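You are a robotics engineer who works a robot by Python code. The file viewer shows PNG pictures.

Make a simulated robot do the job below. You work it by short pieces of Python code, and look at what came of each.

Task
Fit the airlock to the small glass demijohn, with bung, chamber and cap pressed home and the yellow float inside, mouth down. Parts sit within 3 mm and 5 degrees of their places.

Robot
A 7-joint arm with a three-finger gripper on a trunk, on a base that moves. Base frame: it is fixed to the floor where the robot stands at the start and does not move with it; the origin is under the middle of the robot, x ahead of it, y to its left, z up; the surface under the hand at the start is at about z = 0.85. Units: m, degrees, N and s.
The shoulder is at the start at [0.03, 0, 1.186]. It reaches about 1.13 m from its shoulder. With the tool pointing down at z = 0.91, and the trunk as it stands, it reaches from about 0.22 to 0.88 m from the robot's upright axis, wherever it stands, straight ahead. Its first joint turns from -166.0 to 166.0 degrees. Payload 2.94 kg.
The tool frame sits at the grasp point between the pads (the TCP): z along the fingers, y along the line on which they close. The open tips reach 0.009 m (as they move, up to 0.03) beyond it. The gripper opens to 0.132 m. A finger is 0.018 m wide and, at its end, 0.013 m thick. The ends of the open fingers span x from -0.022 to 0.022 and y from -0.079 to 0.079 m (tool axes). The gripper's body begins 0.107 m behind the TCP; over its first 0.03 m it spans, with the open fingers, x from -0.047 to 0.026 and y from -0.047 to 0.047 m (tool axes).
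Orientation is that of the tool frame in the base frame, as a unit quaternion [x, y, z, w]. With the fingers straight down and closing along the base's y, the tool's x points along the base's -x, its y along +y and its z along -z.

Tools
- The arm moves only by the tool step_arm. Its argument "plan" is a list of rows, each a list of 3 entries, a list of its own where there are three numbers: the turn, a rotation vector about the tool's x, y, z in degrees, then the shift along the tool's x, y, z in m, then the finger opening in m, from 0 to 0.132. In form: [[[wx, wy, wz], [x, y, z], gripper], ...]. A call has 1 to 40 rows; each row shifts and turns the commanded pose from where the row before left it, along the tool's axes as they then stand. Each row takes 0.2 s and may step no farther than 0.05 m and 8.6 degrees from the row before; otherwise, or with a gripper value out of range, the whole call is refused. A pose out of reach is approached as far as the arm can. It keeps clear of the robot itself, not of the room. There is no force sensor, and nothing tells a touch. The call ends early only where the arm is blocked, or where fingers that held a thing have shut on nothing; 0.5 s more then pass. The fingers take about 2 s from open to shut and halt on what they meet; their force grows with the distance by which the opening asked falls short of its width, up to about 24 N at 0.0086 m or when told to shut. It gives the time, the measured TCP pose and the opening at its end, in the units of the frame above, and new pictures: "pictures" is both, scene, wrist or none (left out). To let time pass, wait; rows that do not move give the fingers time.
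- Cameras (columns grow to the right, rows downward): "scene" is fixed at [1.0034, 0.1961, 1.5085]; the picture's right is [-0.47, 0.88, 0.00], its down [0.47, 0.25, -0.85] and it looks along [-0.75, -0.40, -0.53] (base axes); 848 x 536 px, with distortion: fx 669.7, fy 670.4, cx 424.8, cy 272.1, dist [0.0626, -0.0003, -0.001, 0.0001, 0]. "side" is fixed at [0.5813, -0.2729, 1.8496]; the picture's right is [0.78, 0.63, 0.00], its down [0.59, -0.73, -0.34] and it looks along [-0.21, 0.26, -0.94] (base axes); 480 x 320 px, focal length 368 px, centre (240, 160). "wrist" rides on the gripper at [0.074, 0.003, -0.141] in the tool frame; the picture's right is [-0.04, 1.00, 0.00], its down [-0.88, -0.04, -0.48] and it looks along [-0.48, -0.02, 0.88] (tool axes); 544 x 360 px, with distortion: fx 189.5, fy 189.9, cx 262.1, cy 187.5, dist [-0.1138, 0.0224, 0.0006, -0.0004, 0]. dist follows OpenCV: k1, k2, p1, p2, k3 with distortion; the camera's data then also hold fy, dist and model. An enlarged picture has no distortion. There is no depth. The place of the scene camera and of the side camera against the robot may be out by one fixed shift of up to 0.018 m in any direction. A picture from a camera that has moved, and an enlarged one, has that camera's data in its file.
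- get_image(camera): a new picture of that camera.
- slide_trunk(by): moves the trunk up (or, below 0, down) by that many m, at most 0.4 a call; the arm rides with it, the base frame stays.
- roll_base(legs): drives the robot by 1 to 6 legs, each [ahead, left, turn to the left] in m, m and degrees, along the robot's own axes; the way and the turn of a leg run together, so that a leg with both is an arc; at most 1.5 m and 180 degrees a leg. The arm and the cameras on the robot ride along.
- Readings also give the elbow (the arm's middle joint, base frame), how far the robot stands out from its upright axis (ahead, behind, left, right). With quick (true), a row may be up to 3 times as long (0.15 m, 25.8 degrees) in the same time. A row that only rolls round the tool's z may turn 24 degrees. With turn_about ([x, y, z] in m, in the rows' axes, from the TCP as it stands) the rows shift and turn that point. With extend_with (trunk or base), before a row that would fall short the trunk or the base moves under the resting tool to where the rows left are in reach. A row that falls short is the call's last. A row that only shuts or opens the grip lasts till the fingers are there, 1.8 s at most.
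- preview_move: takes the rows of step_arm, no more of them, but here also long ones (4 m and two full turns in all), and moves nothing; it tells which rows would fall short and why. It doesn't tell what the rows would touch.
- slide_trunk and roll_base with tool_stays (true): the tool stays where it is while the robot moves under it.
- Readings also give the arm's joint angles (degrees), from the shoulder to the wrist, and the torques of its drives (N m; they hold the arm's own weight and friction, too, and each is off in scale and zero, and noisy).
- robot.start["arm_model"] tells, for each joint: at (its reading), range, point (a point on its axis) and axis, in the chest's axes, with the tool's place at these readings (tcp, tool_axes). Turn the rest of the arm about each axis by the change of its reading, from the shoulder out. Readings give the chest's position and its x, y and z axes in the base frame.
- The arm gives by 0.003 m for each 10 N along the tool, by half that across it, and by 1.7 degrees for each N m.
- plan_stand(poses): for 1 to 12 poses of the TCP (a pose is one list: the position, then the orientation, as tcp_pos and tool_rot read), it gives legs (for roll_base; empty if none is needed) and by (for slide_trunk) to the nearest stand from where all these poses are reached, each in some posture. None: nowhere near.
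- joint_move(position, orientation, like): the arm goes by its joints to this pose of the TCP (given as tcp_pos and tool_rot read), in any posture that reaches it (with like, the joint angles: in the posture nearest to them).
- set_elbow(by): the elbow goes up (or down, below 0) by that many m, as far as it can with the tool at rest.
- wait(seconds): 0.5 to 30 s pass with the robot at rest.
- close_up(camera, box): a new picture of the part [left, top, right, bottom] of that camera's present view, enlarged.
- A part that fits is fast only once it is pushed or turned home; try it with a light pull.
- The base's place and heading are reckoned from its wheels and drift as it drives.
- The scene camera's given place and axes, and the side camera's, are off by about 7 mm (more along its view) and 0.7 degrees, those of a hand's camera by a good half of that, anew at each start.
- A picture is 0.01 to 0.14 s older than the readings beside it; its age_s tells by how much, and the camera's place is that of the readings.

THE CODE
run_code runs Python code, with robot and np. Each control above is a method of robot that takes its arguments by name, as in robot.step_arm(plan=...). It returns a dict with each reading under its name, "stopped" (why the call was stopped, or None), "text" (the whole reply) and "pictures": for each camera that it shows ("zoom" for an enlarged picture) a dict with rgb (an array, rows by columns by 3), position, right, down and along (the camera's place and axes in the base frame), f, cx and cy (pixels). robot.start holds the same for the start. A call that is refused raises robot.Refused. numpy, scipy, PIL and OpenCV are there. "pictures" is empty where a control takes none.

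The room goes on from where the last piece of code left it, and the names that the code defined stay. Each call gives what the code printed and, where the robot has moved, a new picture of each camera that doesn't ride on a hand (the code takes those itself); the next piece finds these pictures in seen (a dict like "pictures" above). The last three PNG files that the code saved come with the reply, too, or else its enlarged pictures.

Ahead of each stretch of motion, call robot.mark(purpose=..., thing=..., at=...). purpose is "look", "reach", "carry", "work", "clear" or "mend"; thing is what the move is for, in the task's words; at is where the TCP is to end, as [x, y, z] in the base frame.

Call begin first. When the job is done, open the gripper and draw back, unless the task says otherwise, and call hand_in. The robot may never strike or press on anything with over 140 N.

Request:
begin()

```text
The code runs in /workdir/runs/start0.
time: 0.0
tcp_pos: [0.4907, 0.0901, 1.33]
tool_rot: [0.001, 1.0, -0.001, -0.002]
finger_gap: 0.132
joint angles: [-11.0, -3.3, 8.8, 93.9, 0.0, 80.4, 11.0]
joint torques: [0.26, -16.3, -16.55, -13.44, 0.14, -0.04, -0.08]
elbow: [0.0779, 0.0117, 1.6272]
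trunk travel left (down, up): [-0.25, 0.29]
robot x, y, heading: [0.0013, 0.0002, -0.2]
stands out: [0.538, 0.27, 0.276, 0.27]
chest position: [0.004, 0.0022, 1.1852]
chest axes: [[1.0, 0.0, -0.0031], [0.0, 1.0, -0.0014], [0.0031, 0.0014, 1.0]]
at 0 s; pictures: scene, side
```

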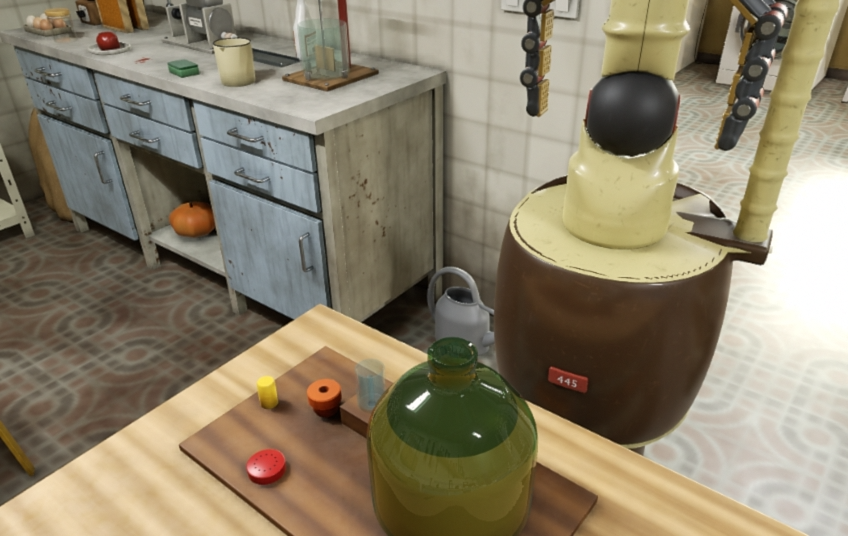

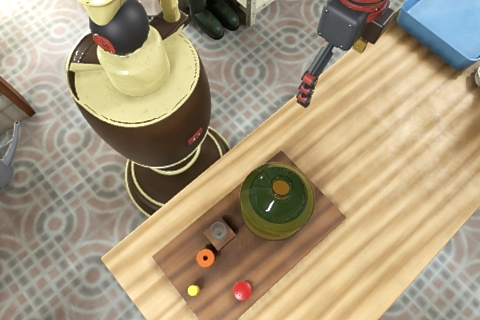

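```python
from PIL import Image
print(robot.start.keys())
print(robot.start['arm_model'])
print(robot.start['text'])
def save(p,name):
    Image.fromarray(p['rgb'].astype(np.uint8)).save(name)
z1=robot.close_up(camera='scene',box=[230,330,430,500])['pictures']['zoom']
z2=robot.close_up(camera='side',box=[170,200,290,310])['pictures']['zoom']
w0=robot.get_image(camera='wrist')['pictures']['wrist']
save(z1,'z1.png');save(z2,'z2.png');save(w0,'w0.png')
for p in (z1,z2,w0): print({k:(v if k!='rgb' else v.shape) for k,v in p.items()})
```

```text
dict_keys(['stopped', 'text', 'time', 'tcp_pos', 'tool_rot', 'finger_gap', 'joint angles', 'joint torques', 'elbow', 'trunk travel left (down, up)', 'robot x, y, heading', 'stands out', 'chest position', 'chest axes', 'pictures', 'arm_model'])
{'at': [-10.99, -3.28, 8.83, 93.91, 0.0, 80.42, 10.99], 'range': [[-164.0, 164.0], [-84.0, 118.0], [-26.0, 95.0], [2.0, 147.0], [-164.0, 164.0], [-115.0, 115.0], [-172.0, 172.0]], 'point': [[0.0268, -0.0015, -0.1768], [0.0263, -0.0017, 0.0012], [0.013, -0.0045, 0.2243], [0.0742, 0.0072, 0.4431], [0.2087, 0.0333, 0.4629], [0.4807, 0.0862, 0.4177], [0.4811, 0.0863, 0.3477]], 'axis': [[0.0031, 0.0014, -1.0], [-0.1907, 0.9817, 0.0008], [-0.1907, 0.9817, 0.0008], [-0.1907, 0.9817, 0.0008], [0.9688, 0.1883, -0.1609], [-0.1907, 0.9817, 0.0008], [0.0053, 0.0019, -1.0]], 'slides': [False, False, False, False, False, False, False], 'tcp': [0.4821, 0.0867, 0.1497], 'tool_axes': [[-1.0, 0.0, -0.0053], [0.0, 1.0, 0.0019], [0.0053, 0.0019, -1.0]]}
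time: 0.0
tcp_pos: [0.4907, 0.0901, 1.33]
tool_rot: [0.001, 1.0, -0.001, -0.002]
finger_gap: 0.132
joint angles: [-11.0, -3.3, 8.8, 93.9, 0.0, 80.4, 11.0]
joint torques: [0.26, -16.3, -16.55, -13.44, 0.14, -0.04, -0.08]
elbow: [0.0779, 0.0117, 1.6272]
trunk travel left (down, up): [-0.25, 0.29]
robot x, y, heading: [0.0013, 0.0002, -0.2]
stands out: [0.538, 0.27, 0.276, 0.27]
chest position: [0.004, 0.0022, 1.1852]
chest axes: [[1.0, 0.0, -0.0031], [0.0, 1.0, -0.0014], [0.0031, 0.0014, 1.0]]
{'position': array([1.0034, 0.1961, 1.5085]), 'right': array([-0.4692,  0.8831,  0.    ]), 'down': array([ 0.4663,  0.2477, -0.8493]), 'along': array([-0.75  , -0.3985, -0.528 ]), 'f': 2142.7, 'cx': 725.5, 'cy': -184.3, 'age_s': 0.083, 'rgb': (540, 848, 3)}
{'position': array([ 0.5813, -0.2729,  1.8496]), 'right': array([0.779, 0.627, 0.   ]), 'down': array([ 0.5898, -0.7328, -0.3393]), 'along': array([-0.2127,  0.2643, -0.9407]), 'f': 1070.1, 'cx': 269.1, 'cy': -116.4, 'age_s': 0.091, 'rgb': (320, 480, 3)}
{'position': array([0.4158, 0.0936, 1.4717]), 'right': array([ 0.0432,  0.9991, -0.0013]), 'down': array([ 0.8787, -0.0374,  0.4759]), 'along': array([ 0.4754, -0.0217, -0.8795]), 'f': 189.5, 'cx': 262.1, 'cy': 187.5, 'fy': 189.9, 'dist': array([-0.1138,  0.0224,  0.0006, -0.0004,  0.    ]), 'model': 'radial', 'age_s': 0.099, 'rgb': (360, 544, 3)}
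at 0 s; pictures: z1.png, z2.png, w0.png
```

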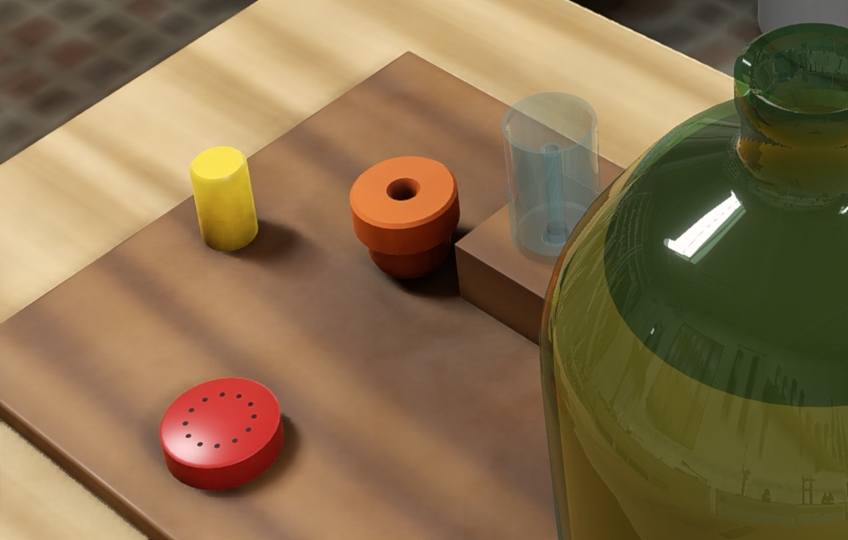

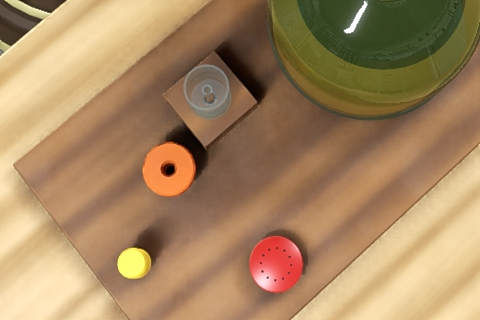

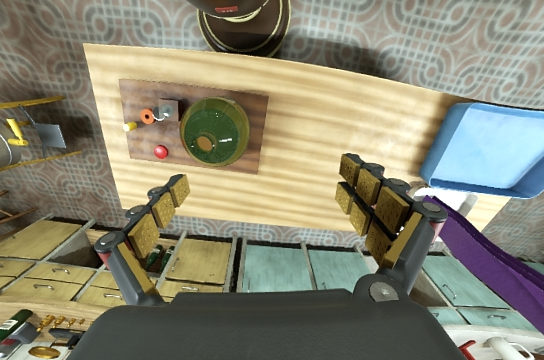

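```python
import cv2
Z={}
def zoom(cam,box,name):
    p=robot.close_up(camera=cam,box=list(map(float,box)))['pictures']['zoom']; Z[name]=p; save(p,name+'.png'); 
    print(name,p['f'],p['cx'],p['cy'],p['rgb'].shape)
    return p
zoom('scene',[295,350,415,440],'sA')
zoom('scene',[390,325,520,407],'sB')
zoom('scene',[215,368,355,492],'sC')
```

```text
sA 4033.5 842.9 -467.5 (540, 848, 3)
sB 4372.1 227.2 -341.5 (540, 848, 3)
sC 2936.8 1032.8 -417.7 (540, 848, 3)
at 0 s; pictures: sA.png, sB.png, sC.png
```

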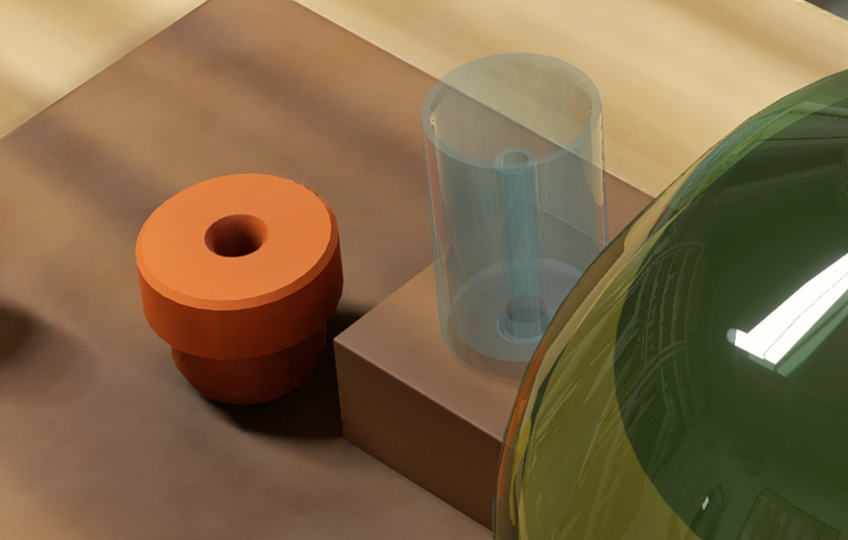

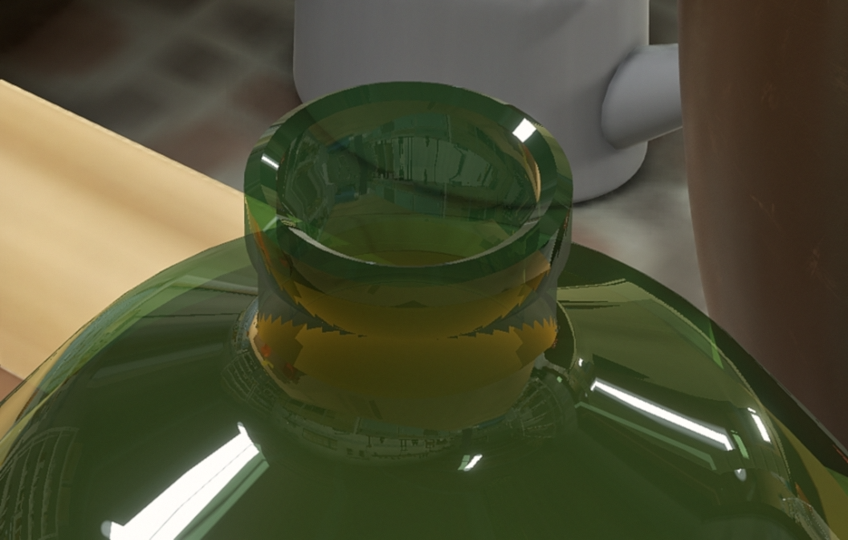

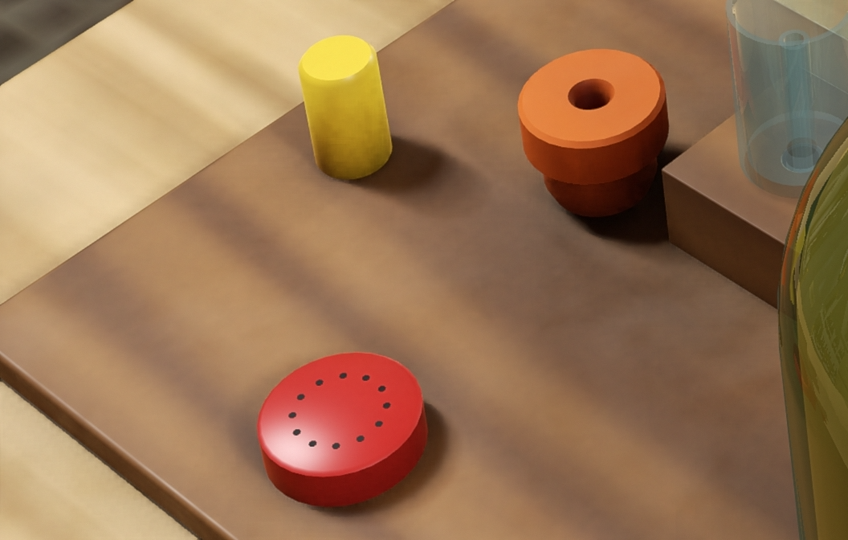

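```python
zoom('side',[172,215,252,272],'dA')
zoom('side',[240,162,320,215],'dB')
zoom('side',[178,260,258,313],'dC')
```

```text
dA 2065.1 397.2 -308.8 (320, 480, 3)
dB 2207.0 0.0 -11.0 (320, 480, 3)
dC 2207.0 372.0 -599.0 (320, 480, 3)
at 0 s; pictures: dA.png, dB.png, dC.png
```

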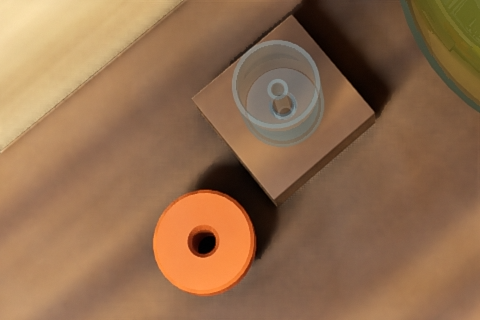

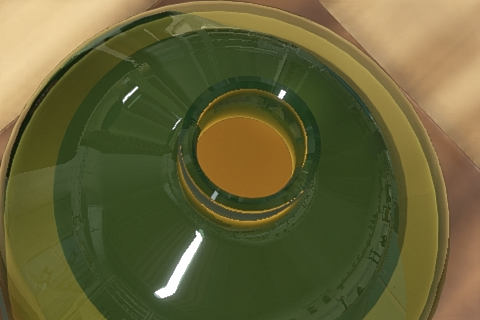

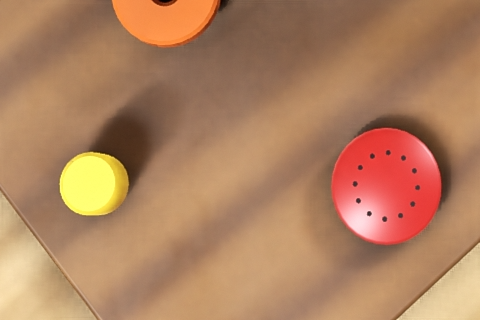

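```python
zoom('wrist',[110,90,200,165],'wA')
zoom('wrist',[165,110,255,170],'wB')
zoom('wrist',[90,120,460,330],'wC')
```

```text
wA 795.9 758.7 454.1 (358, 544, 3)
wB 1062.8 578.2 456.4 (358, 544, 3)
wC 240.2 251.0 123.2 (358, 544, 3)
at 0 s; pictures: wA.png, wB.png, wC.png
```

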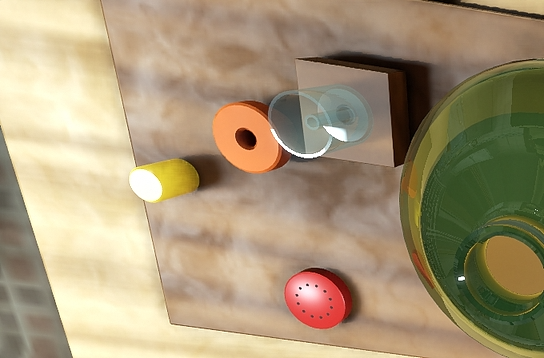

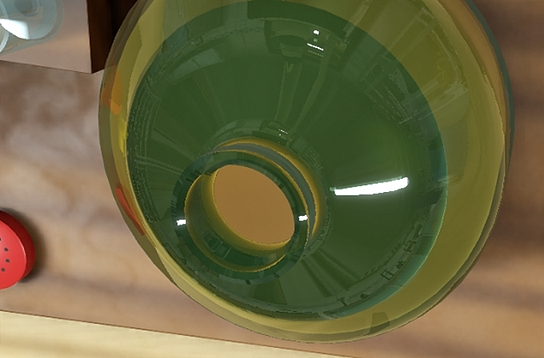

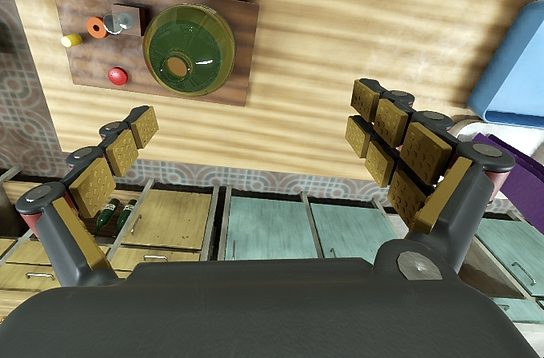

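```python
from scipy.spatial.transform import Rotation as Rot
from scipy.optimize import least_squares
np.set_printoptions(precision=4,suppress=True,linewidth=150)
def Rcam(p): return np.array([p['right'],p['down'],p['along']]).T
def ray(p,uv):
    fy=p.get('fy',p['f'])
    if 'dist' in p:
        K=np.array([[p['f'],0,p['cx']],[0,fy,p['cy']],[0,0,1]])
        xy=cv2.undistortPoints(np.array([[uv]],float),K,np.array(p['dist']))[0,0]
    else: xy=[(uv[0]-p['cx'])/p['f'],(uv[1]-p['cy'])/fy]
    d=Rcam(p)@np.array([xy[0],xy[1],1.]); return np.array(p['position']),d/np.linalg.norm(d)
def proj(p,X):
    X=np.atleast_2d(X); c=(X-p['position'])@Rcam(p)
    fy=p.get('fy',p['f'])
    if 'dist' in p:
        K=np.array([[p['f'],0,p['cx']],[0,fy,p['cy']],[0,0,1]])
        return cv2.projectPoints(c.reshape(-1,1,3),np.zeros(3),np.zeros(3),K,np.array(p['dist']))[0][:,0]
    return np.stack([p['cx']+p['f']*c[:,0]/c[:,2],p['cy']+fy*c[:,1]/c[:,2]],1)
def tri(obs):
    A=np.zeros((3,3));b=np.zeros(3);rs=[ray(p,uv) for p,uv in obs]
    for o,d in rs:
        M=np.eye(3)-np.outer(d,d);A+=M;b+=M@o
    X=np.linalg.solve(A,b)
    return X,[round(float(np.linalg.norm(np.cross(X-o,d))*1000),1) for o,d in rs]
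def onz(p,uv,z):
    o,d=ray(p,uv);return o+d*(z-o[2])/d[2]
O={'bung':[('sA',(236.5,235.5)),('dA',(203.5,241.5)),('wA',(245,138))],
'chamber':[('sA',(512,111.5)),('dA',(276.5,84.5)),('wA',(300,123))],
'float':[('sC',(337.5,58)),('dC',(88,183)),('wA',(146,184))],
'cap':[('sC',(339.5,411)),('dC',(386,185.5)),('wA',(313,299))],
'mouth':[('sB',(409,181)),('dB',(250,143)),('wB',(241,216))],
'blk':[('sA',(335,342)),('dA',(275,202))]}
for k,v in O.items():
    o=[(Z[n],uv) for n,uv in v]
    print(k,tri(o),'| s+d',tri(o[:2]),'| s+w',tri([o[0],o[-1]]))
```

```text
bung (array([ 0.4631, -0.2568,  0.8938]), [9.5, 6.7, 6.2]) | s+d (array([ 0.4563, -0.2586,  0.8846]), [6.5, 6.5]) | s+w (array([ 0.4673, -0.2462,  0.9049]), [5.3, 5.3])
chamber (array([ 0.4515, -0.1874,  0.9482]), [8.9, 6.5, 5.8]) | s+d (array([ 0.445 , -0.1885,  0.9403]), [6.3, 6.3]) | s+w (array([ 0.4556, -0.1785,  0.958 ]), [4.9, 4.9])
float (array([ 0.489 , -0.3345,  0.8969]), [9.2, 6.7, 6.3]) | s+d (array([ 0.4825, -0.3375,  0.8876]), [6.3, 6.3]) | s+w (array([ 0.493 , -0.3222,  0.908 ]), [4.8, 4.8])
cap (array([ 0.5837, -0.2597,  0.8694]), [8.7, 6.0, 5.6]) | s+d (array([ 0.5788, -0.2616,  0.86  ]), [5.8, 5.8]) | s+w (array([ 0.5855, -0.2509,  0.8785]), [5.1, 5.1])
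mouth (array([ 0.5161, -0.0383,  1.0757]), [6.9, 6.5, 5.1]) | s+d (array([ 0.5107, -0.0387,  1.0697]), [5.3, 5.3]) | s+w (array([ 0.5188, -0.033 ,  1.082 ]), [3.6, 3.6])
blk (array([ 0.4692, -0.2241,  0.8775]), [7.1, 7.1]) | s+d (array([ 0.4692, -0.2241,  0.8775]), [7.1, 7.1]) | s+w (array([ 0.4692, -0.2241,  0.8775]), [7.1, 7.1])
at 0 s; pictures: none, as the robot has not moved
```

```python
CAL={'scene':np.zeros(6),'side':np.zeros(6),'wrist':np.zeros(6)}
def cor(p,cal=None):
    c=(cal or CAL)[p['cam']]
    R=Rcam(p);U,_,Vt=np.linalg.svd(R);R=U@Vt
    q=dict(p);q['position']=np.array(p['position'])+R@c[3:];R2=R@Rot.from_rotvec(c[:3]).as_matrix()
    q['right'],q['down'],q['along']=R2.T;return q
def full(cam):
    p=robot.get_image(camera=cam)['pictures'][cam];p['cam']=cam;return p
def zoom_px(cam,uv,mag,name,sv=False):
    W,H={'scene':(848,536),'side':(480,320),'wrist':(544,360)}[cam]
    w,h=W/mag/2,H/mag/2
    u=min(max(uv[0],w),W-w);v=min(max(uv[1],h),H-h)
    p=robot.close_up(camera=cam,box=[float(u-w),float(v-h),float(u+w),float(v+h)])['pictures']['zoom'];p['cam']=cam;Z[name]=p
    if sv: save(p,name+'.png')
    return p
def zoom_at(cam,X,mag,name,sv=False,f=None):
    f=f or full(cam)
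    return zoom_px(cam,proj(cor(f),X)[0],mag,name,sv)
for n in Z: Z[n]['cam']={'s':'scene','d':'side','w':'wrist'}[n[0]]
F0={c:full(c) for c in CAL}
for k,v in O.items():
    if k=='blk': continue
    for n,uv in v:
        cam=Z[n]['cam'];o,d=ray(Z[n],uv)
        zoom_at(cam,o+d*.5,6,f'{cam}0_{k}',f=F0[cam])
zoom_px('scene',(650,75),2.8,'s0_fing',True)
zoom_px('side',(335,55),3,'d0_fing',True)
def montage(ims,cols,name,scale=1):
    h=max(i.shape[0] for i in ims);w=max(i.shape[1] for i in ims);rows=(len(ims)+cols-1)//cols
    M=np.zeros((rows*h,cols*w,3),np.uint8)
    for j,i in enumerate(ims): M[j//cols*h:j//cols*h+i.shape[0],j%cols*w:j%cols*w+i.shape[1]]=i
    if scale!=1: M=cv2.resize(M,None,fx=scale,fy=scale,interpolation=cv2.INTER_CUBIC if scale>1 else cv2.INTER_AREA)
    Image.fromarray(M).save(name)
montage([Z[f'wrist0_{k}']['rgb'] for k in ['bung','chamber','cap','mouth']],2,'m.png')
print(robot.start['tcp_pos'],robot.start['tool_rot'])
```

```text
[0.4907, 0.0901, 1.33] [0.001, 1.0, -0.001, -0.002]
at 0 s; pictures: s0_fing.png, d0_fing.png, m.png
```

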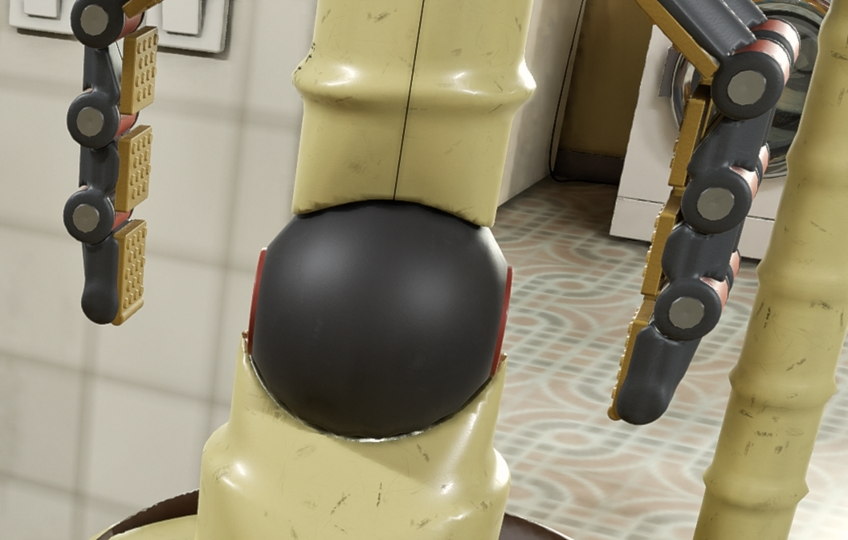

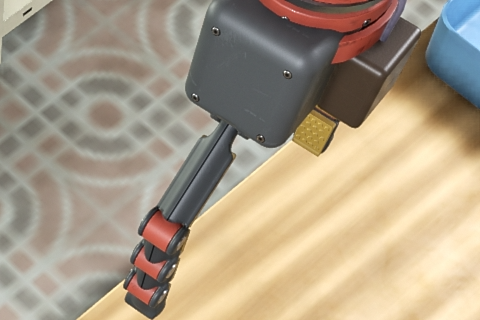

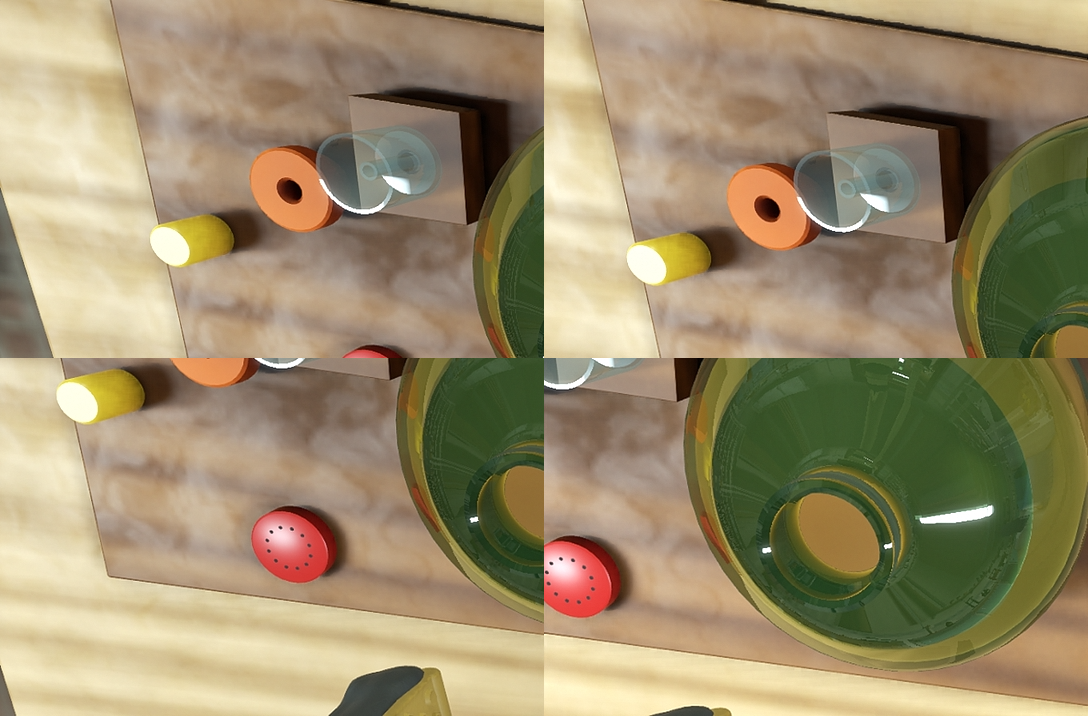

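```python
# work in the side camera's own frame for the relative layout
zb=0.8846
cb=onz(Z['dA'],(203.5,241.5),zb)
print('bung',cb,'dia',np.linalg.norm(onz(Z['dA'],(153,243),zb)-onz(Z['dA'],(255,243),zb)))
for uv in [(192,98),(292,14),(376,114),(275,202)]: print('blk rel bung',onz(Z['dA'],uv,0.8775)-cb)
print('chamber rel',onz(Z['dA'],(276.5,84.5),0.9403)-cb)
def prof(p,c,uv,r=None):
    # height of a pixel on the near side of a cylinder of radius r about the axis through c; or the tangent (r,z)
    o,d=ray(p,uv);a=o[:2]-c[:2];dd=d[:2]
    t=-(a@dd)/(dd@dd);m=np.linalg.norm(a+t*dd)
    if r is not None: t-=np.sign(r)*np.sqrt(max(r*r-m*m,0))/np.linalg.norm(dd)
    return round(m,4),round((o+t*d)[2]-c[2],4)
p=Z['sA'];c=onz(p,(236.5,235.5),0.895)
print('bung',c,[prof(p,c,uv) for uv in [(135.5,255),(340,235),(204.5,238),(268.5,232),(172,355),(328,335)]])
print(prof(p,c,(250,308),.0245),prof(p,c,(255,358),.0245),prof(p,c,(258,404),.016),prof(p,c,(258,392),.019))
c=onz(p,(512,111.5),0.950)
print('chamber',c,[prof(p,c,uv) for uv in [(422,118),(602,108),(431,116),(592,108),(496,161),(535,159),(498,323)]])
print(prof(p,c,(527,380),.020),'tube top',prof(p,c,(515,159)),'floor',prof(p,c,(524,322)))
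p=Z['sC'];c=onz(p,(337.5,58),0.897)
print('float',c,[prof(p,c,uv) for uv in [(299,72),(378,57),(315,160),(392,145)]],prof(p,c,(358,178),.013))
c=onz(p,(339.5,411),0.870)
print('cap',c,[prof(p,c,uv) for uv in [(258,428),(423,400)]],prof(p,c,(347,475),.0235),prof(p,c,(351,505),.0235))
p=Z['sB'];c=onz(p,(409,181),1.076)
print('mouth',c,[prof(p,c,uv) for uv in [(245,181),(573,183),(276,181),(542,183)]])
```

```text
bung [ 0.4609 -0.2633  0.8846] dia 0.04621349672995357
blk rel bung [-0.0475  0.0461 -0.0071]
blk rel bung [-0.0363  0.1057 -0.0071]
blk rel bung [ 0.0242  0.0942 -0.0071]
blk rel bung [ 0.0132  0.034  -0.0071]
chamber rel [-0.0116  0.0701  0.0557]
bung [ 0.4605 -0.2469  0.895 ] [(np.float64(0.0227), np.float64(-0.0012)), (np.float64(0.023), np.float64(-0.0032)), (np.float64(0.0071), np.float64(0.0006)), (np.float64(0.0072), np.float64(-0.0001)), (np.float64(0.0173), np.float64(-0.0327)), (np.float64(0.0183), np.float64(-0.033))]
(np.float64(0.0013), np.float64(0.0001)) (np.float64(0.0013), np.float64(-0.0147)) (np.float64(0.0009), np.float64(-0.0366)) (np.float64(0.0012), np.float64(-0.0301))
chamber [ 0.4495 -0.1781  0.95  ] [(np.float64(0.0191), np.float64(0.0004)), (np.float64(0.0191), np.float64(-0.0003)), (np.float64(0.0172), np.float64(0.0007)), (np.float64(0.017), np.float64(-0.0002)), (np.float64(0.004), np.float64(-0.0134)), (np.float64(0.0043), np.float64(-0.0136)), (np.float64(0.0057), np.float64(-0.0598))]
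(np.float64(0.0), np.float64(-0.0585)) tube top (np.float64(0.0001), np.float64(-0.0132)) floor (np.float64(0.0), np.float64(-0.0601))
float [ 0.4858 -0.3253  0.897 ] [(np.float64(0.0122), np.float64(-0.0024)), (np.float64(0.0122), np.float64(-0.0026)), (np.float64(0.0119), np.float64(-0.0393)), (np.float64(0.0123), np.float64(-0.0396))] (np.float64(0.0003), np.float64(-0.0389))
cap [ 0.5812 -0.2506  0.87  ] [(np.float64(0.0225), np.float64(0.0019)), (np.float64(0.0231), np.float64(-0.0027))] (np.float64(0.0011), np.float64(-0.0006)) (np.float64(0.0014), np.float64(-0.0126))
mouth [ 0.513  -0.0321  1.076 ] [(np.float64(0.0258), np.float64(-0.0001)), (np.float64(0.0257), np.float64(0.0017)), (np.float64(0.0209), np.float64(-0.0002)), (np.float64(0.0208), np.float64(0.0011))]
at 0 s; pictures: none, as the robot has not moved
```

```python
R0=Rot.from_quat([0,1,0,0])
def Ryaw(a): return Rot.from_euler('z',a,degrees=True)*R0
CMD={'p':np.array(robot.start['tcp_pos'],float),'R':R0,'g':0.132}
LOG=[]
def rows_for(wps):
    p,R=CMD['p'].copy(),CMD['R'];rows=[]
    for q,S,g in wps:
        rows.append([np.degrees((R.inv()*S).as_rotvec()).tolist(),R.inv().apply(np.array(q)-p).tolist(),float(g)]);p,R=np.array(q),S
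    return rows
def run(wps,quiet=False):
    global LAST
    r=robot.step_arm(plan=rows_for(wps));LAST=r
    CMD['p'],CMD['R'],CMD['g']=np.array(wps[-1][0],float),wps[-1][1],wps[-1][2]
    e=np.degrees((Rot.from_quat(r['tool_rot'])*CMD['R'].inv()).as_rotvec())
    LOG.append((dict(CMD),r))
    print('t',r['time'],'stopped',r['stopped'],'tcp',r['tcp_pos'],'err mm',np.round((np.array(r['tcp_pos'])-CMD['p'])*1000,1),'rot err',np.round(e,2),'gap',r['finger_gap'],'\n  tq',r['joint torques'])
    return r
def curve(ctrl,R1=None,g1=None,n=None,vmax=0.04,ease=True):
    # Bezier from the commanded pose through control points, eased
    P=np.array([CMD['p']]+[np.array(c,float) for c in ctrl]);R1=CMD['R'] if R1 is None else R1;g1=CMD['g'] if g1 is None else g1
    from math import comb
    k=len(P)-1;t=np.linspace(0,1,400)
    B=sum(comb(k,i)*((1-t)**(k-i)*t**i)[:,None]*P[i] for i in range(k+1))
    L=np.r_[0,np.cumsum(np.linalg.norm(np.diff(B,axis=0),axis=1))]
    rv=(R1*CMD['R'].inv()).as_rotvec()
    if n is None: n=int(max(2,np.ceil(1.5*L[-1]/vmax),np.ceil(1.5*np.degrees(np.linalg.norm(rv))/8)))
    out=[]
    for i in range(1,n+1):
        u=i/n;s=3*u*u-2*u**3 if ease else u
        q=np.array([np.interp(s*L[-1],L,B[:,j]) for j in range(3)]) if L[-1]>1e-9 else P[-1]
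        out.append((q,Rot.from_rotvec(rv*s)*CMD['R'],CMD['g']+(g1-CMD['g'])*u))
    return out
PT={'bung':np.array([0.4631,-0.2568,0.8938]),'chamber':np.array([0.4515,-0.1874,0.9482]),'float':np.array([0.489,-0.3345,0.8969]),'cap':np.array([0.5837,-0.2597,0.8694]),'mouth':np.array([0.5161,-0.0383,1.0757])}
YAW=76
mid=[0.474,-0.135,1.205]
print(robot.preview_move(plan=rows_for([(mid,Ryaw(50),.1),([.463,-.255,1.0],Ryaw(YAW),.075),([.463,-.255,.91],Ryaw(YAW),.075),([.463,-.255,1.16],Ryaw(YAW),.075),([.516,-.038,1.25],Ryaw(YAW),.075),([.516,-.038,1.1],Ryaw(YAW),.075)]))['text'])
robot.mark(purpose='reach',thing='bung',at=[0.463,-0.255,0.91])
r=run(curve([[0.482,-0.035,1.29],mid],Ryaw(50),0.10,vmax=0.045))
F1={c:full(c) for c in CAL}
for k in PT: zoom_at('wrist',PT[k],4 if k=='mouth' else 6,f'wrist1_{k}',f=F1['wrist'])
zoom_px('wrist',(272,190),2,'w1_fing');zoom_at('scene',r['tcp_pos'],4,'s1_fing')
save(F1['wrist'],'w.png')
montage([Z[f'wrist1_{k}']['rgb'] for k in PT]+[Z['w1_fing']['rgb']],2,'m.png')
```

```text
every row is in reach
t 3.2 stopped None tcp [0.4727, -0.1354, 1.206] err mm [-1.3 -0.4  1. ] rot err [-0.1  -0.05  0.05] gap 0.1002 
  tq [-0.29, -16.7, -16.99, -12.41, -0.03, 0.05, -0.02]
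at 3 s; pictures: scene, side, w.png, m.png
```

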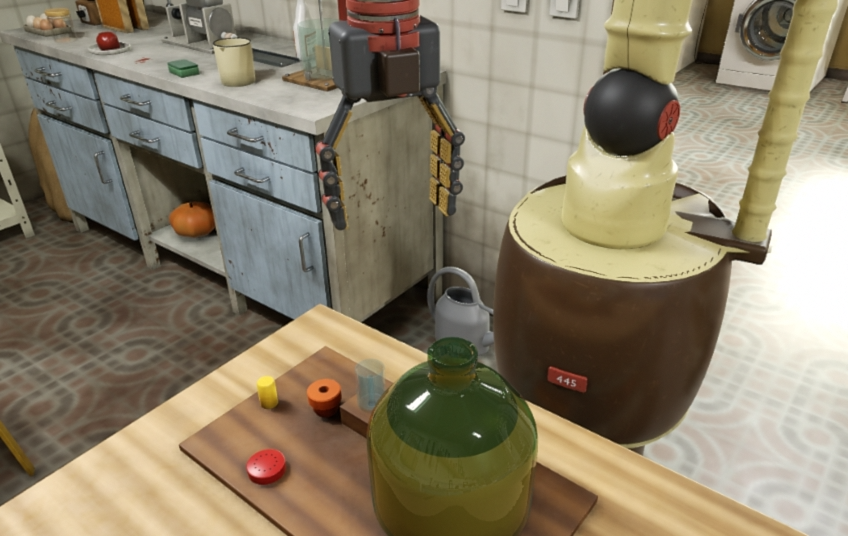

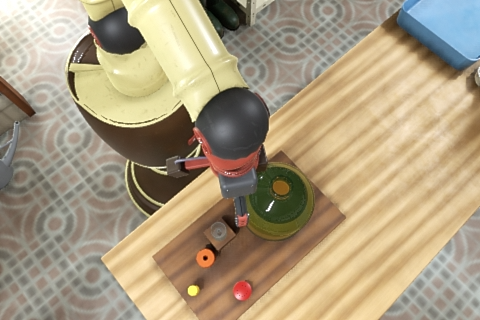

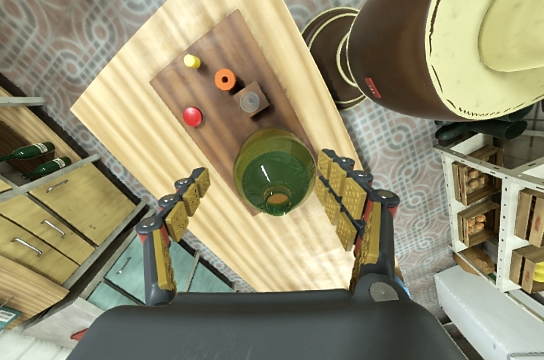

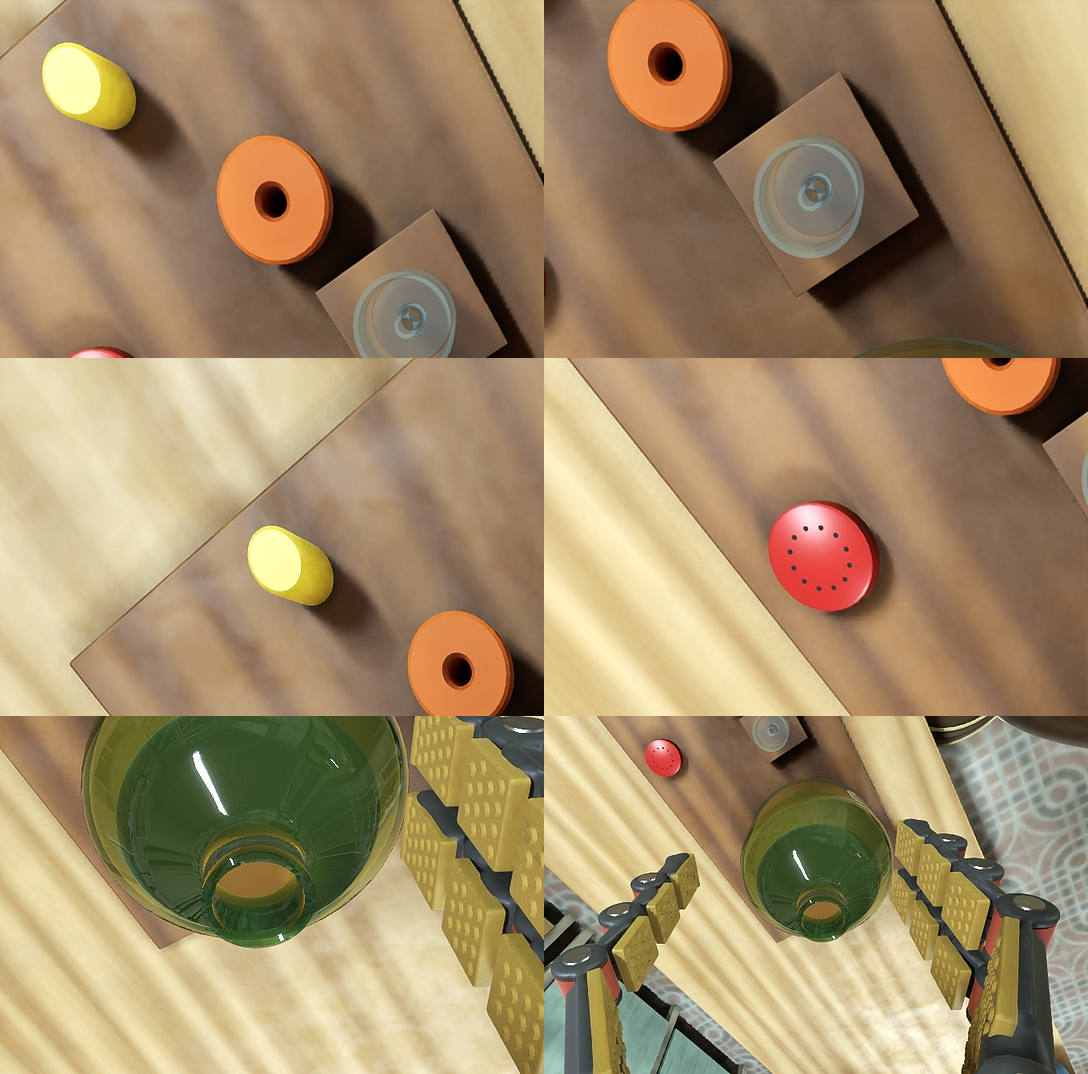

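```python
zoom_at('wrist',PT['mouth'],6,'wrist1_mouth',f=F1['wrist'])
zoom_px('wrist',(185,195),6,'w1_fL');zoom_px('wrist',(338,180),5,'w1_fR')
POSE={0:robot.start,1:LAST}
r=run(curve([[0.463,-0.255,1.12],[0.463,-0.255,1.0]],Ryaw(YAW),0.072,vmax=0.045))
POSE[2]=r
F2={c:full(c) for c in CAL}
for k in PT: zoom_at('wrist',PT[k],5,f'wrist2_{k}',f=F2['wrist'])
zoom_px('wrist',(265,185),3,'w2_fing');zoom_at('scene',r['tcp_pos'],5,'s2_fing',True)
save(F2['wrist'],'w.png')
montage([Z[f'wrist2_{k}']['rgb'] for k in PT]+[Z['w2_fing']['rgb']],2,'m.png')
```

```text
t 6.4 stopped None tcp [0.4608, -0.2564, 1.0018] err mm [-2.2 -1.4  1.8] rot err [ 0.    0.   -0.06] gap 0.0718 
  tq [-0.03, -22.9, -19.1, -9.54, -0.07, 0.14, -0.02]
at 6 s; pictures: scene, side, s2_fing.png, w.png, m.png
```

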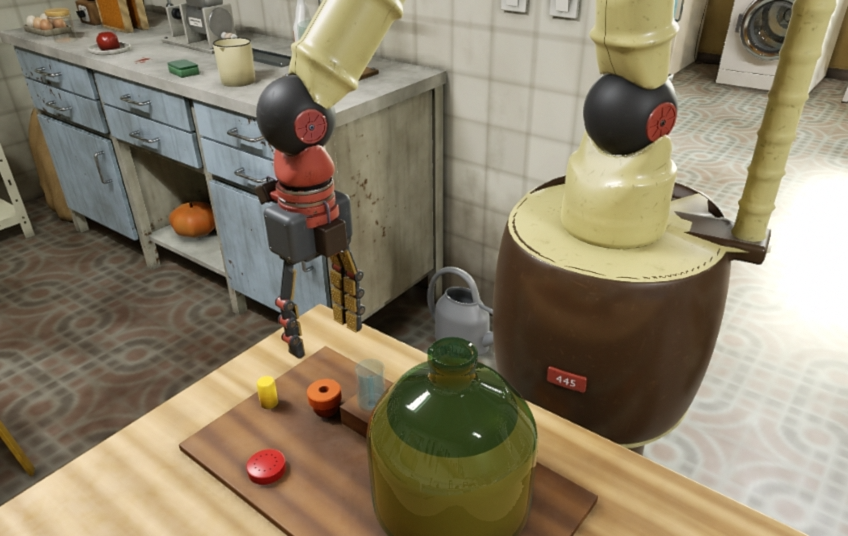

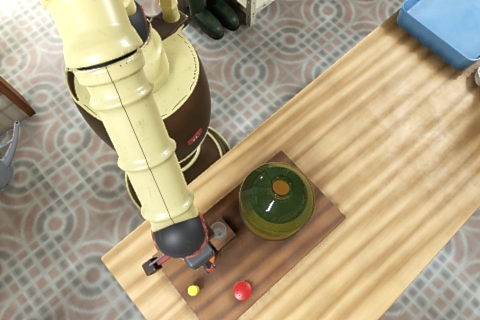

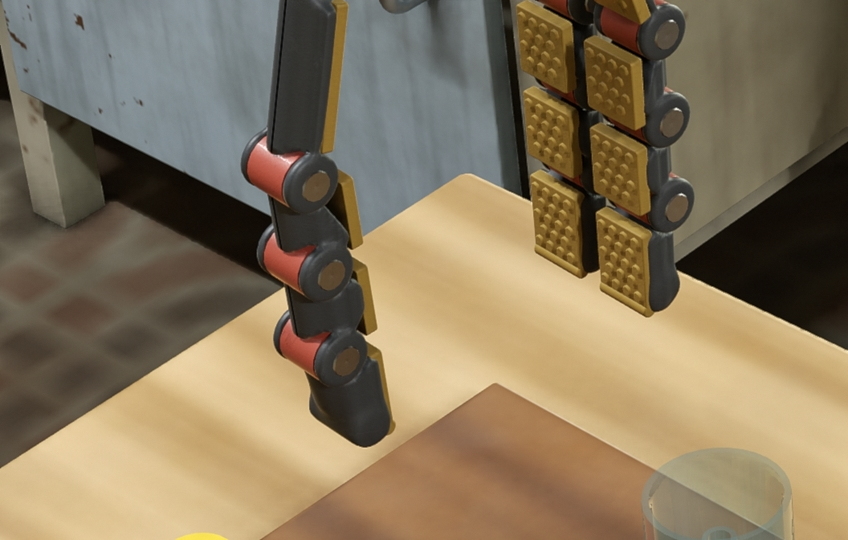

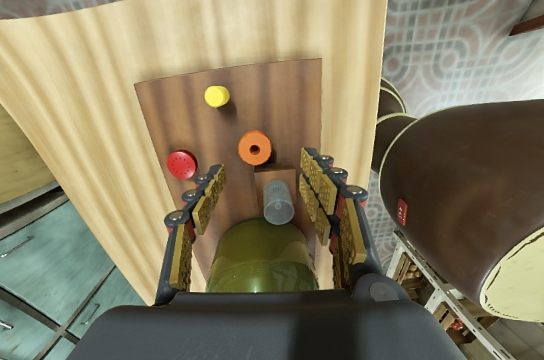

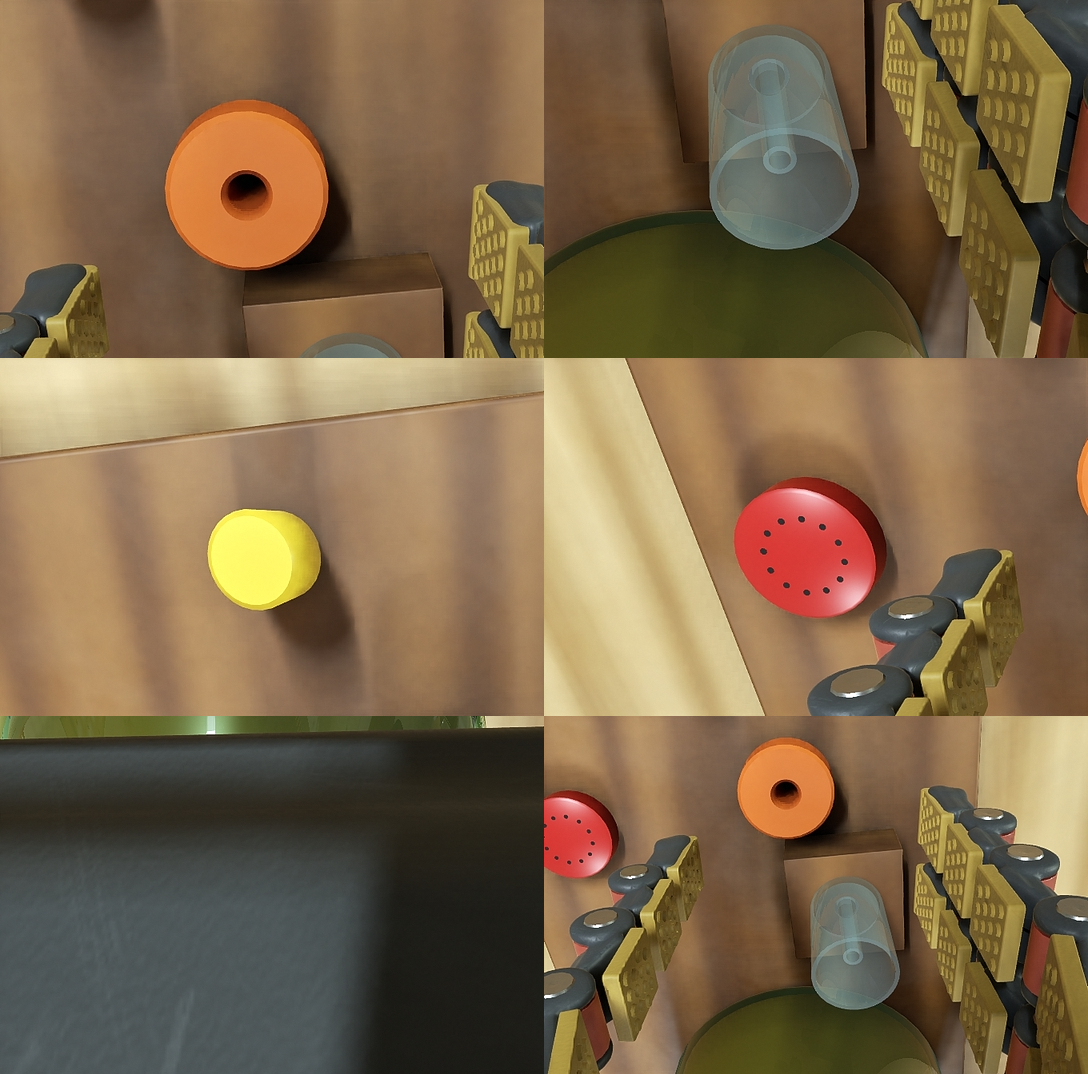

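```python
from scipy.ndimage import map_coordinates,gaussian_filter
from scipy.optimize import minimize
def circ(c,r,n=120,a0=0,a1=360,R=None):
    a=np.radians(np.linspace(a0,a1,n,endpoint=False));v=np.stack([r*np.cos(a),r*np.sin(a),0*a],1)
    return np.array(c)+(v if R is None else R.apply(v))
def edge_score(p,img,c,r,a0=0,a1=360):
    u=proj(p,circ(c,r,160,a0,a1));u2=proj(p,circ(c,r,160,a0+.1,a1+.1));t=u2-u;t/=np.linalg.norm(t,axis=1)[:,None];n=np.stack([t[:,1],-t[:,0]],1)
    f=lambda w:np.stack([map_coordinates(img[...,k],[w[:,1],w[:,0]],order=1,mode='nearest') for k in range(3)],1)
    return np.mean(np.sqrt(np.linalg.norm(f(u+.7*n)-f(u-.7*n),axis=1)+1))
def fit_circ(p,uv,z,rs,arc=(0,360),rng=3):
    c0=onz(p,uv,z);s=np.linalg.norm(onz(p,(uv[0]+1,uv[1]),z)-c0)
    img=gaussian_filter(p['rgb'].astype(float),(0.9,0.9,0))
    def cost(x): return -sum(edge_score(p,img,c0+[x[0]*s,x[1]*s,0],r*(1+x[2]*s/max(rs)),*arc) for r in rs)
    g=[(a,b,c) for a in np.arange(-rng,rng+.1,1.5) for b in np.arange(-rng,rng+.1,1.5) for c in (-2,-1,0,1,2)]
    x0=np.array(min(g,key=cost),float)
    x=minimize(cost,x0,method='Nelder-Mead',options=dict(initial_simplex=np.r_[[x0],x0+np.eye(3)*.7],xatol=.02,fatol=1e-4)).x
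    return c0+[x[0]*s,x[1]*s,0],1+x[2]*s/max(rs)
def overlay(p,curves,sc=2,crop=None,dots=True):
    im=cv2.resize(p['rgb'].astype(np.uint8),None,fx=sc,fy=sc,interpolation=cv2.INTER_CUBIC)
    for X in curves:
        for u in (proj(p,X)+.5)*sc-.5:
            if np.all(np.abs(u)<1e4): cv2.circle(im,(int(round(u[0])),int(round(u[1]))),1,(255,0,255),-1)
    if crop is not None:
        (u,v),h=crop;im=cv2.getRectSubPix(im,(h,h),(float(u*sc),float(v*sc)))
    return im
RS={'bung':[.0071,.0214],'chamber':[.019,.017],'float':[.0108],'mouth':[.0258,.0209]}
init={}
for k,v in O.items():
    if k=='blk': continue
    for n,uv in v:
        nm=f"{Z[n]['cam']}0_{k}";o,d=ray(Z[n],uv);init[nm]=proj(Z[nm],o+d)[0]
init.update({'wrist1_bung':(271,200),'wrist1_chamber':(264,198),'wrist1_float':(274,202),'wrist1_cap':(276,200),'wrist2_bung':(246,193),'wrist2_chamber':(240,188),'wrist2_float':(253,199),'wrist2_cap':(260,198)})
pp=Z['wrist1_mouth'];init['wrist1_mouth']=proj(pp,PT['mouth'])[0]+[-13*1.5,5*1.5]
FIT={};ims=[]
def cap_dots(p,uv,z):
    im=p['rgb'].astype(float);c0=onz(p,uv,z)
    m=np.zeros(im.shape[:2],np.uint8);cv2.fillPoly(m,[proj(p,circ(c0,.018)).astype(np.int32)],1)
    dk=(cv2.medianBlur(p['rgb'][...,0].astype(np.uint8),21)-im[...,0])*m
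    n,lab=cv2.connectedComponents((dk>35).astype(np.uint8));P=[]
    for i in range(1,n):
        yy,xx=np.nonzero(lab==i);w=dk[yy,xx];P.append(onz(p,(xx@w/w.sum(),yy@w/w.sum()),z))
    P=np.array(P);x=least_squares(lambda x:np.linalg.norm(P[:,:2]-x[:2],axis=1)-x[2],[*c0[:2],.013],loss='soft_l1',f_scale=2e-4).x
    return np.array([x[0],x[1],z]),x[2]/.013
for nm,uv in init.items():
    k=nm.split('_')[1];p=Z[nm]
    c,s=cap_dots(p,uv,PT[k][2]) if k=='cap' else fit_circ(p,uv,PT[k][2],RS[k],rng=9 if nm=='wrist1_mouth' else 3)
    FIT[nm]=(c,s);print(nm,c,round(s,4))
    rs=RS.get(k,[.013]);u=proj(p,circ(c,max(rs)));sc=220/np.ptp(u,axis=0).max()
    ims.append(overlay(p,[circ(c,r*s,24) for r in rs],sc,(proj(p,c)[0],270)))
montage(ims,5,'m.png')
zoom_px('wrist',(200,190),6,'w2_fL');zoom_px('wrist',(333,178),5,'w2_fR')
montage([Z[n]['rgb'] for n in ['w1_fL','w1_fR','w2_fL','w2_fR']],2,'f.png');save(Z['s1_fing'],'s1.png')
```

```text
scene0_bung [ 0.4595 -0.2479  0.8938] 0.9918
side0_bung [ 0.4618 -0.2632  0.8938] 1.0546
wrist0_bung [ 0.4695 -0.259   0.8938] 0.9927
scene0_chamber [ 0.4473 -0.1798  0.9482] 1.0123
side0_chamber [ 0.4498 -0.1939  0.9482] 1.0115
wrist0_chamber [ 0.4579 -0.1896  0.9482] 1.0088
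scene0_float [ 0.4856 -0.326   0.8969] 0.9771
side0_float [ 0.4878 -0.3418  0.8969] 1.0571
wrist0_float [ 0.4959 -0.3371  0.8969] 0.9874
scene0_cap [ 0.5804 -0.2514  0.8694] 1.0087
side0_cap [ 0.583  -0.2657  0.8694] 1.0087
wrist0_cap [ 0.591  -0.2619  0.8694] 1.0099
scene0_mouth [ 0.5128 -0.0323  1.0757] 1.0009
side0_mouth [ 0.5143 -0.0445  1.0757] 0.9885
wrist0_mouth [ 0.5226 -0.0399  1.0757] 0.9896
wrist1_bung [ 0.4684 -0.2565  0.8938] 1.0534
wrist1_chamber [ 0.457  -0.187   0.9482] 1.0112
wrist1_float [ 0.4949 -0.3355  0.8969] 1.0245
wrist1_cap [ 0.5906 -0.2594  0.8694] 1.0118
wrist2_bung [ 0.4711 -0.2557  0.8938] 1.0015
wrist2_chamber [ 0.4595 -0.1851  0.9482] 1.0238
wrist2_float [ 0.498  -0.3351  0.8969] 1.052
wrist2_cap [ 0.5942 -0.2581  0.8694] 1.0213
wrist1_mouth [ 0.5222 -0.0377  1.0757] 0.9921
at 6 s; pictures: m.png, f.png, s1.png
```

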